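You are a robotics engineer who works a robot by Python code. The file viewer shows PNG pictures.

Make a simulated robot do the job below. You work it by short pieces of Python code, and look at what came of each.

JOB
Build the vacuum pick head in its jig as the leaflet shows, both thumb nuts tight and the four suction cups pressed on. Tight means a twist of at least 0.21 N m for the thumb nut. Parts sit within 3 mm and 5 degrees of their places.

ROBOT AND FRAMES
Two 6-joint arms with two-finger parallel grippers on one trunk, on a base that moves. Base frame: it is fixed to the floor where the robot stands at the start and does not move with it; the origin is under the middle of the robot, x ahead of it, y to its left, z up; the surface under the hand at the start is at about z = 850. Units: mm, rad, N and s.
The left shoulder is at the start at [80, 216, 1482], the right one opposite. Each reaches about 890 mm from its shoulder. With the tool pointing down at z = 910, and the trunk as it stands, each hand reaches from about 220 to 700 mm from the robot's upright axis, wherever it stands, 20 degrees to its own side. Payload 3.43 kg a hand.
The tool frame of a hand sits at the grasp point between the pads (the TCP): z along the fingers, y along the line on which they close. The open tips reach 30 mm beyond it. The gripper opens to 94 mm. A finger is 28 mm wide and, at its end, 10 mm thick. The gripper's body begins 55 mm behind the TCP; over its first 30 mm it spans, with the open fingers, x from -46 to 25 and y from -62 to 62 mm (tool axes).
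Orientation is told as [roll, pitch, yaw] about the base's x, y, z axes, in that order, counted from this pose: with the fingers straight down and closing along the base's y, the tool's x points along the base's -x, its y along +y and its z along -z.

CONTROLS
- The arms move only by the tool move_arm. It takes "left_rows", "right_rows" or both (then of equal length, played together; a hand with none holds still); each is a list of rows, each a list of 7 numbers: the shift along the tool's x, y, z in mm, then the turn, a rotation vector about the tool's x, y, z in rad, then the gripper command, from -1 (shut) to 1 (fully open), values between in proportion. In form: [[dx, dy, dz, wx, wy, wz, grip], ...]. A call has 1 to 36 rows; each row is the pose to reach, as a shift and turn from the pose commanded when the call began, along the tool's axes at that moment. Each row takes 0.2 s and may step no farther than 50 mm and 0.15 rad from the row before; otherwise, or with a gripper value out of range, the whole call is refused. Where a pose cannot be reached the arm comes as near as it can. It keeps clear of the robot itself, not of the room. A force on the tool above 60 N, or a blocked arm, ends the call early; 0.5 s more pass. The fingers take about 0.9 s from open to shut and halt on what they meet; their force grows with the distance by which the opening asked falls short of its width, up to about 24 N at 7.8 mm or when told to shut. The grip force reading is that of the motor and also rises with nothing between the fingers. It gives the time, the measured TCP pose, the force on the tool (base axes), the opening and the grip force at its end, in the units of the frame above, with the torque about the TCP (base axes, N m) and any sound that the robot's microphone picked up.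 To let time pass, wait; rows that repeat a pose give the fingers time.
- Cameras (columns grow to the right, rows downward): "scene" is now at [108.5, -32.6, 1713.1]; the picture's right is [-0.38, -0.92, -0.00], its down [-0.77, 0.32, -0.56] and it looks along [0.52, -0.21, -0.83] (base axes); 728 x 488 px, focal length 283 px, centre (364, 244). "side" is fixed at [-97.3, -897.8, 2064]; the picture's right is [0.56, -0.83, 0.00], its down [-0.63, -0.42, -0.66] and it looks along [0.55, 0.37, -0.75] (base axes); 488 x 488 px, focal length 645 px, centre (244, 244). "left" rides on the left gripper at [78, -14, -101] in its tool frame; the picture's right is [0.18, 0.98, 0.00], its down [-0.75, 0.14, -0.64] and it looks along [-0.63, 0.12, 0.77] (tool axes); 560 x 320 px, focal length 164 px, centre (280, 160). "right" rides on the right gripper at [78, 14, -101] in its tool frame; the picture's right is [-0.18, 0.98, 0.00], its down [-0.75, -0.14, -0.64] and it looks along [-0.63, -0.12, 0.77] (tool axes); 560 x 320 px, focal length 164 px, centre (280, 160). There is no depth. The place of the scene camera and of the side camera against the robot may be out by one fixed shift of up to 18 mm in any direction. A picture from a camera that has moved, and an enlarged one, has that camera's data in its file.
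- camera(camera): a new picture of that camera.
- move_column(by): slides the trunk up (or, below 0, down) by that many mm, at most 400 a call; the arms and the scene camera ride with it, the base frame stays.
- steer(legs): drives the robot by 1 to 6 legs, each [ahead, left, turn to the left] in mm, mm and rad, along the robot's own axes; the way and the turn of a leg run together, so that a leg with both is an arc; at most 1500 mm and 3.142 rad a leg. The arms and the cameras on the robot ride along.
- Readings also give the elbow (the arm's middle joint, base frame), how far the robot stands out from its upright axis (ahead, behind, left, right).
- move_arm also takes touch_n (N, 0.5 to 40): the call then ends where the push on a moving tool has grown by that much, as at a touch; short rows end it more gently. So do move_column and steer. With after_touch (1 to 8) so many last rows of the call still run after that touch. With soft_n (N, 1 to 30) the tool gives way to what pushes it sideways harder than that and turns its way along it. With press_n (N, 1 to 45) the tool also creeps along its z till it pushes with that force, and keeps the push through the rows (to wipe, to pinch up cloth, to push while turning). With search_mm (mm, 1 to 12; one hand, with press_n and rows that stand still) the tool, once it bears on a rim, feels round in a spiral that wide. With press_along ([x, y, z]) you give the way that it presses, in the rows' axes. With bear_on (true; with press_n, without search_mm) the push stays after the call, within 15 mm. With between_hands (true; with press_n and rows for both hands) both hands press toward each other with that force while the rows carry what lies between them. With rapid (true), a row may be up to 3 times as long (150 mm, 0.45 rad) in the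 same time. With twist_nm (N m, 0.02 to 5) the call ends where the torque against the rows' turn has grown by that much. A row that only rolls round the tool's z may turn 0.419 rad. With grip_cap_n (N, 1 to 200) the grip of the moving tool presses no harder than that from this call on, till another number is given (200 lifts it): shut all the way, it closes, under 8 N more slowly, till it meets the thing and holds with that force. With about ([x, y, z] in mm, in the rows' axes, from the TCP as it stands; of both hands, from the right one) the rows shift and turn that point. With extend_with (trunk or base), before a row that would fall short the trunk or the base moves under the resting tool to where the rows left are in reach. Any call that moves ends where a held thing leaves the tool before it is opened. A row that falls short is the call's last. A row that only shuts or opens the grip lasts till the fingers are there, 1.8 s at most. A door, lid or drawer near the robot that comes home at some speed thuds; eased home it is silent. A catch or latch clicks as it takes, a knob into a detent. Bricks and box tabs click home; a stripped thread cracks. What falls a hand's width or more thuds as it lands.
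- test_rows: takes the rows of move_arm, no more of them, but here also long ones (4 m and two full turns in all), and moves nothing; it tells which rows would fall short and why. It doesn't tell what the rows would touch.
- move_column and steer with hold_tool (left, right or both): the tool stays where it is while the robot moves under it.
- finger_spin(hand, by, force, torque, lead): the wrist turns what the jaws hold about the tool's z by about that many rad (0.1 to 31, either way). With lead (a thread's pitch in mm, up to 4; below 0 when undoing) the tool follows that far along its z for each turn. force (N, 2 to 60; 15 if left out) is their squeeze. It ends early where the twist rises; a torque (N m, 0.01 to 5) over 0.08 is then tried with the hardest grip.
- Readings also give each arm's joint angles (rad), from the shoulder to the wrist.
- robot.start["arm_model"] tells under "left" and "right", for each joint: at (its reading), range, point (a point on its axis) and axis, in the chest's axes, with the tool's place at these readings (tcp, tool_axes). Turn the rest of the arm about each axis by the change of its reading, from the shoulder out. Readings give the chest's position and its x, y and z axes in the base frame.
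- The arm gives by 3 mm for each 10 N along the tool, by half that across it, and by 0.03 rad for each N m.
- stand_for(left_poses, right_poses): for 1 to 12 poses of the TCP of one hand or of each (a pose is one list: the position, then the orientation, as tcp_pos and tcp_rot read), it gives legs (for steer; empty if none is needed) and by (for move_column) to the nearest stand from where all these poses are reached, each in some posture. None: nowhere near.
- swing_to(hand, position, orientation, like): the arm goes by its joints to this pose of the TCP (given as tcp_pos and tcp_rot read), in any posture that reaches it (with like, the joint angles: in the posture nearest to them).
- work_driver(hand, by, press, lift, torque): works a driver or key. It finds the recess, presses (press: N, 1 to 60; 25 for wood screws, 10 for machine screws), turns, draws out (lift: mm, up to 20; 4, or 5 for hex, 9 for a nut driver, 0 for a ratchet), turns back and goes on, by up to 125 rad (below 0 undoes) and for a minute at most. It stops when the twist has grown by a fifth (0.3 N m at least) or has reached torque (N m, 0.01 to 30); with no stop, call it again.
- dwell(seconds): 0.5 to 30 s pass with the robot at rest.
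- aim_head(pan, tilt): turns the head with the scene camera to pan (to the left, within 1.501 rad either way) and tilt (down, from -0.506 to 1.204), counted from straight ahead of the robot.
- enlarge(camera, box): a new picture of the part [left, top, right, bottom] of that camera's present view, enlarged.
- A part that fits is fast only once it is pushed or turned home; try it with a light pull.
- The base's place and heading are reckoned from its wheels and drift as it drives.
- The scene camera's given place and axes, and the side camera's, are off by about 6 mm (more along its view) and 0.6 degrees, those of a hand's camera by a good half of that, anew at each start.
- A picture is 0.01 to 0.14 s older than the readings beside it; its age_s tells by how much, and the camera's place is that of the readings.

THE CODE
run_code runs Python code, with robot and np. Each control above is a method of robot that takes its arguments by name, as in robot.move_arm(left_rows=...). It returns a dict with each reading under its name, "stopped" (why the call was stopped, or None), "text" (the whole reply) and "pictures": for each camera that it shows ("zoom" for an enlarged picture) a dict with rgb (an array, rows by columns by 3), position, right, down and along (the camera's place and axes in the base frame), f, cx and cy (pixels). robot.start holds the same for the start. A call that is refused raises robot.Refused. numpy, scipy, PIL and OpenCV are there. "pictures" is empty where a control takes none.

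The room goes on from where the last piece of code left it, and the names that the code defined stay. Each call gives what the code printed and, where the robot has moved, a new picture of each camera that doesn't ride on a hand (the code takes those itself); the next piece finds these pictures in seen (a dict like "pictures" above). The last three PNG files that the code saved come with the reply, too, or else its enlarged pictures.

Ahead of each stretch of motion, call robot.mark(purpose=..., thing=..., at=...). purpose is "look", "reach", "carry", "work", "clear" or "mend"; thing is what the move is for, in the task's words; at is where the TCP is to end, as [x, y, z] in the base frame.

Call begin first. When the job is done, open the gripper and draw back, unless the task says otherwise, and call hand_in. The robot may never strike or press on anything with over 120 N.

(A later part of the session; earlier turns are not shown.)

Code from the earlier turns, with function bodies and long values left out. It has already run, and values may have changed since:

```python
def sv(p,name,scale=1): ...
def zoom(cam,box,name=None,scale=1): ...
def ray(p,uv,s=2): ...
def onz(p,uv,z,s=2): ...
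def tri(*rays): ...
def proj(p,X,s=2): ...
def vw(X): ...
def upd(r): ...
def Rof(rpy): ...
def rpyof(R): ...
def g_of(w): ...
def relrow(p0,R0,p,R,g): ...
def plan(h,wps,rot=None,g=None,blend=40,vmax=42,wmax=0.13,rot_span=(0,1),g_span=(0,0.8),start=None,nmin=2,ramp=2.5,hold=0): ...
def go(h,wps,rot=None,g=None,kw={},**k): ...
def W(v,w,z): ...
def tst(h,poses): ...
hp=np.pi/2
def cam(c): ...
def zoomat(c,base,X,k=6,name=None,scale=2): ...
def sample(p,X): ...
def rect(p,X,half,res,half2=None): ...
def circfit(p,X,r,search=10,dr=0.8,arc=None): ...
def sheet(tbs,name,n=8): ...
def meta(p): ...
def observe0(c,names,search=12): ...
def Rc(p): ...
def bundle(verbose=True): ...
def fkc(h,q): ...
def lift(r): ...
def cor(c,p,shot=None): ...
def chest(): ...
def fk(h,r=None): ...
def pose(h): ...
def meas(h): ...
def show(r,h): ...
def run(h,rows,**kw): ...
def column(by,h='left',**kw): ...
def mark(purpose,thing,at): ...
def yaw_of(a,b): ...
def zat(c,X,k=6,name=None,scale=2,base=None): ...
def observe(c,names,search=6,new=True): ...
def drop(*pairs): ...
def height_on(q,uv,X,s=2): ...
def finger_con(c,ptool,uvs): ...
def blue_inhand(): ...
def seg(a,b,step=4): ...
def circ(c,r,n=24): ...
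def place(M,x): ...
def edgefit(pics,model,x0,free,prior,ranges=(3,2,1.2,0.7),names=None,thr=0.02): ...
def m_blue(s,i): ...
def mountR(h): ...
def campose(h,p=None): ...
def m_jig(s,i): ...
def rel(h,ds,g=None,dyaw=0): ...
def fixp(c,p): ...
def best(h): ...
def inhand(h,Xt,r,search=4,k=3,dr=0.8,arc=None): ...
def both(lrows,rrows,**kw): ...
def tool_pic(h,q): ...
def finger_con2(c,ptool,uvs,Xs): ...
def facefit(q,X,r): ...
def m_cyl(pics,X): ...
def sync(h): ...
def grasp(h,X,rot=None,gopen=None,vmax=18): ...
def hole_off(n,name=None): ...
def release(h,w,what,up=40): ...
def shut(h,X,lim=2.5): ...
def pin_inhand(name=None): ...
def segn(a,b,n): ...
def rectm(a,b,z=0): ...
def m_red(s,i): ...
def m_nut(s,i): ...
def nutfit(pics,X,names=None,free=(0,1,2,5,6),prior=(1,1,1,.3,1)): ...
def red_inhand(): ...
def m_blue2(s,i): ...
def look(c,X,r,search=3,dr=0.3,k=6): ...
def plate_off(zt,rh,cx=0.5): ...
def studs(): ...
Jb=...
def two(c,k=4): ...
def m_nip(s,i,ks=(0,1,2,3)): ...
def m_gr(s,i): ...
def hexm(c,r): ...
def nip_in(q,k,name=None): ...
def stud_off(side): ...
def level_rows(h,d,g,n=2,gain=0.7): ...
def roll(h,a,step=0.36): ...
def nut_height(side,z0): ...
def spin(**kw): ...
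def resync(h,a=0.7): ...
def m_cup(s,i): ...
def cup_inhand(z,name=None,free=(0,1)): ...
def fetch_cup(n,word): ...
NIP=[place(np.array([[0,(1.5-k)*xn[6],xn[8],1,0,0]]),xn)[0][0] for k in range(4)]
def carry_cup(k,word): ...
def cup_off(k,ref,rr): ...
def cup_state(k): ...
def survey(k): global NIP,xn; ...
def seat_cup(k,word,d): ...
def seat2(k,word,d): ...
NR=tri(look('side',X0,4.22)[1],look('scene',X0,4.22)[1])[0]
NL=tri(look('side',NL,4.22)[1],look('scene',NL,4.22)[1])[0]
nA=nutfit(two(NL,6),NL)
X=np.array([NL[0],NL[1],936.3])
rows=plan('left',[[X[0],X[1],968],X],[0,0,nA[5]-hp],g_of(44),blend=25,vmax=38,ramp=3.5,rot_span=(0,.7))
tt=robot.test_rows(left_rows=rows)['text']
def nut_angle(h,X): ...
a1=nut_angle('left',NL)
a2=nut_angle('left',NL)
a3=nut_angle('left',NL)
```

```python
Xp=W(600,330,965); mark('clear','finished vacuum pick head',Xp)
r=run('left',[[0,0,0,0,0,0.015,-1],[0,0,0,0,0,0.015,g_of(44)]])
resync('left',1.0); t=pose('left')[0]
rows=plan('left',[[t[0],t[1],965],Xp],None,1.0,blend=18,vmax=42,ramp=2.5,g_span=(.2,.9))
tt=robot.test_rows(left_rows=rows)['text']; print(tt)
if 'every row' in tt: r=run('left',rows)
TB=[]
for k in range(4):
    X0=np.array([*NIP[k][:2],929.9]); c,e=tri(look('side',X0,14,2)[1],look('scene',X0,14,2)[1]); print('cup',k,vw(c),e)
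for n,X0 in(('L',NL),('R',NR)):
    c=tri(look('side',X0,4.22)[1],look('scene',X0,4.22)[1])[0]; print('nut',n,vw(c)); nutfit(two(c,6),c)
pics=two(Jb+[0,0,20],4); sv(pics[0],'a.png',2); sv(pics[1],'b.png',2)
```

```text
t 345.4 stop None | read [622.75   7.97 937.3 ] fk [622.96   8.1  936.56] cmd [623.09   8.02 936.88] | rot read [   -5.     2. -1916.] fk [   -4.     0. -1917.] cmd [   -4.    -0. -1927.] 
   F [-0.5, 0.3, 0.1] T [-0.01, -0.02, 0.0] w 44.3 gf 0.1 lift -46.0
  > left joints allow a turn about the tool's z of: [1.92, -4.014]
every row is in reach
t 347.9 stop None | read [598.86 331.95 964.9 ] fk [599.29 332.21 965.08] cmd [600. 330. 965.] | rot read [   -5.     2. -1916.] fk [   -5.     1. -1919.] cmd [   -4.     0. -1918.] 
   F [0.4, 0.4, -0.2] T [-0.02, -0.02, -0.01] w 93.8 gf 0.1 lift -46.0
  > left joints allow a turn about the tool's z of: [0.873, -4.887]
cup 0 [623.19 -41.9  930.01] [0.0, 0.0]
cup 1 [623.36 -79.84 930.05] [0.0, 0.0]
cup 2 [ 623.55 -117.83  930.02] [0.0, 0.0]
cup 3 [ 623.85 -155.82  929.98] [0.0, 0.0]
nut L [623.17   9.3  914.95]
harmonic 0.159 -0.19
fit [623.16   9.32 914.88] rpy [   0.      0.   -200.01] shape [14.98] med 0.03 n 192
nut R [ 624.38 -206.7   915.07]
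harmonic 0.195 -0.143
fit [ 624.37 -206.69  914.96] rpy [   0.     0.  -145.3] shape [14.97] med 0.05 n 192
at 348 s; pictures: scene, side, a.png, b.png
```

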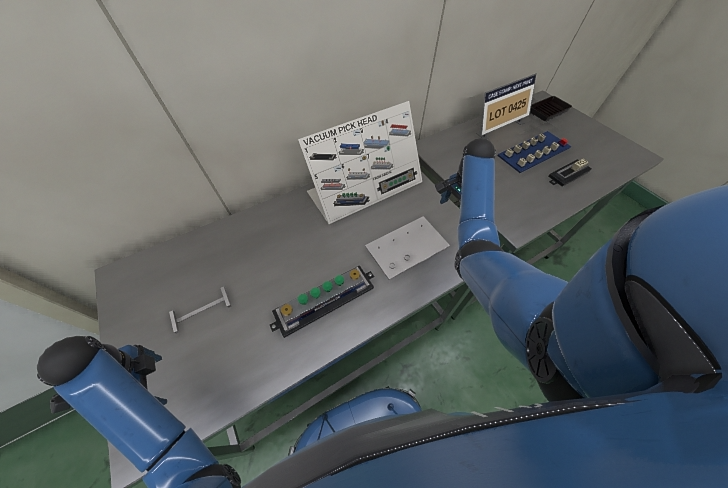

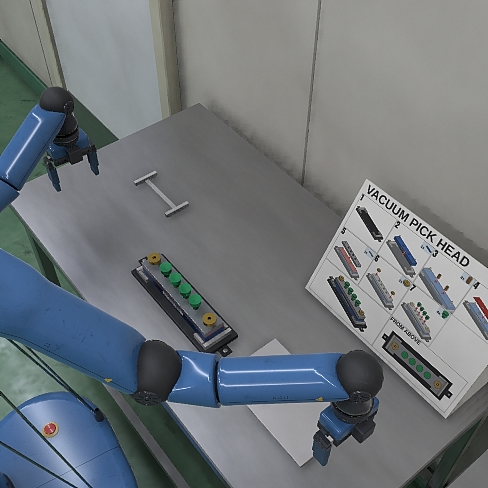

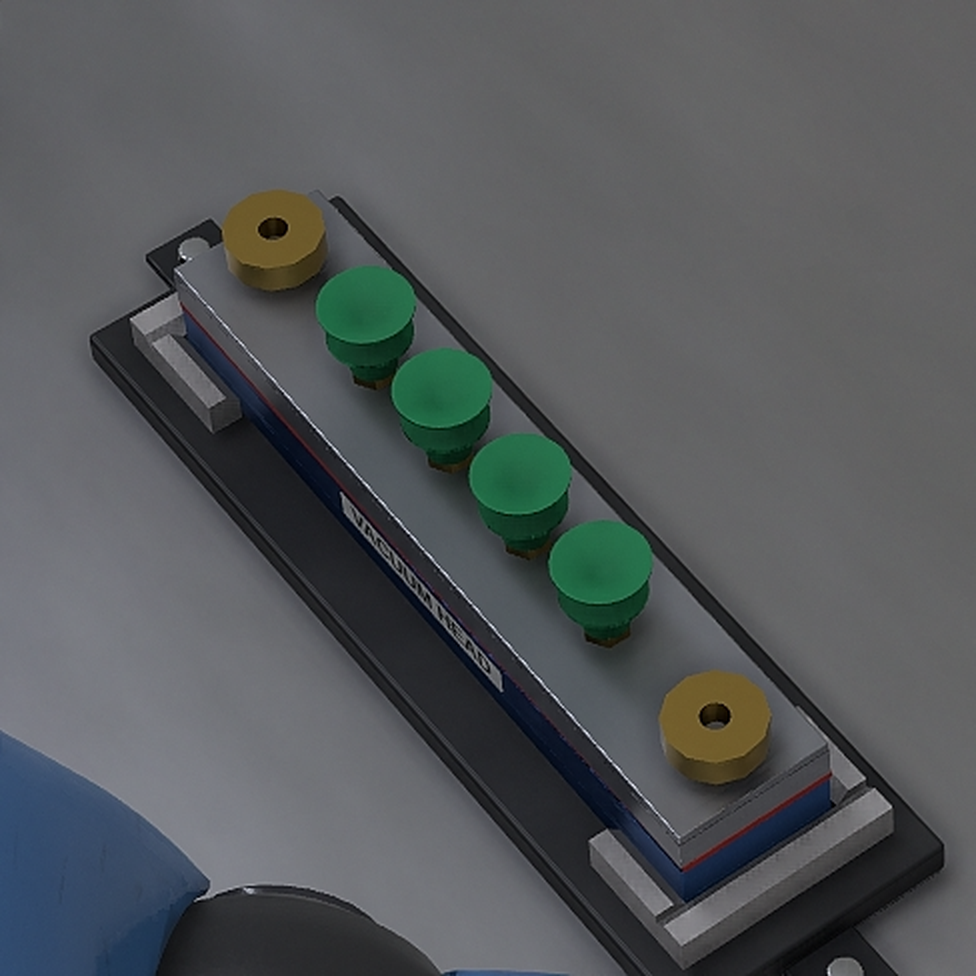

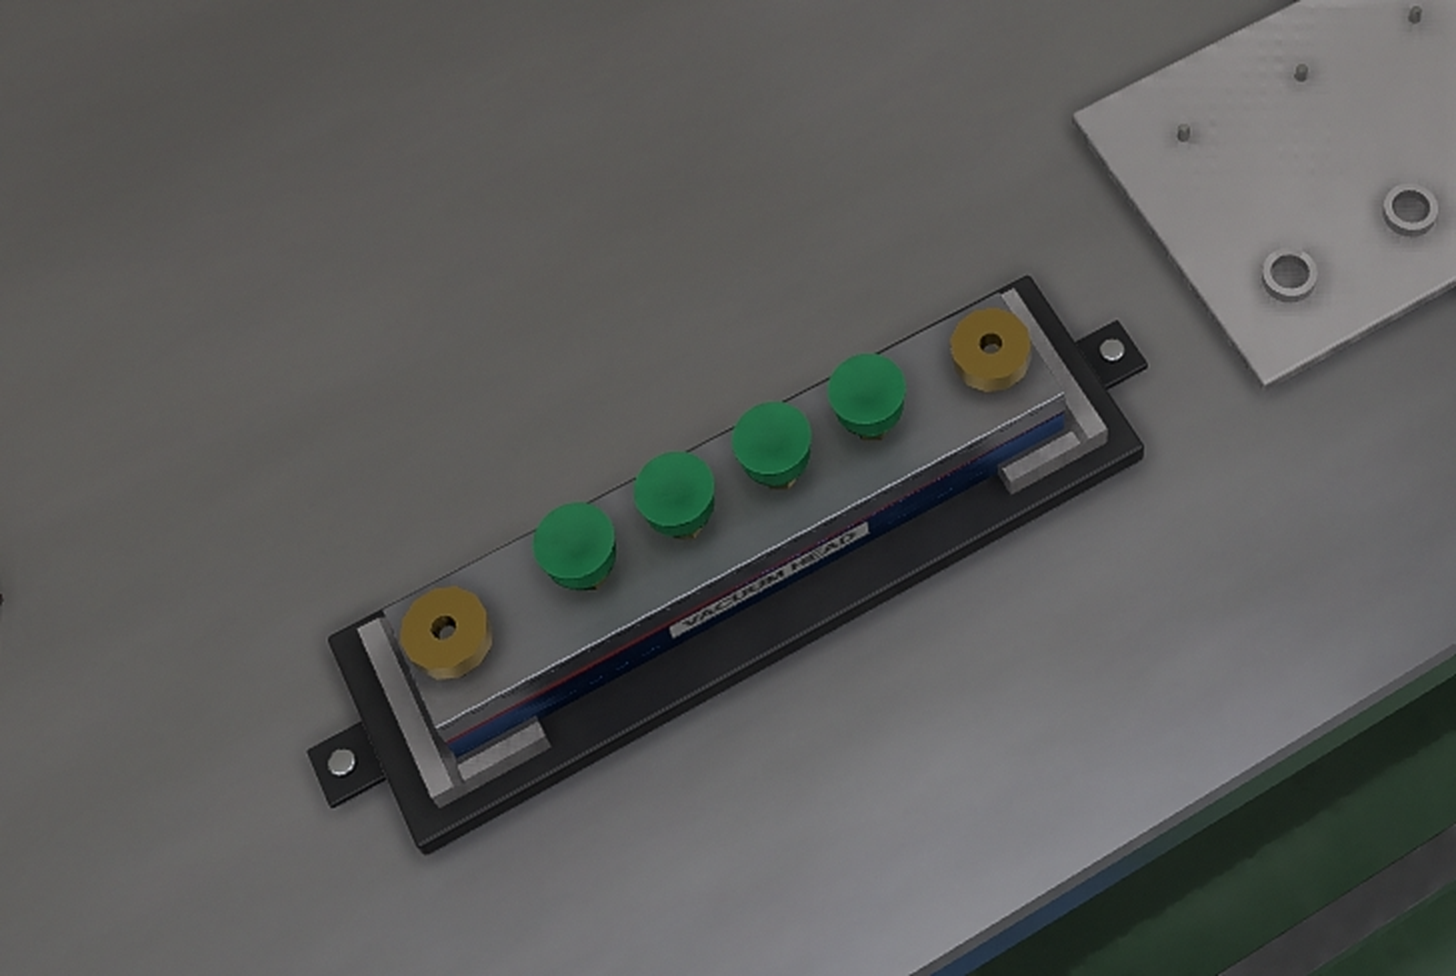

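Request:
hand_in()

```text
Handed in.
```

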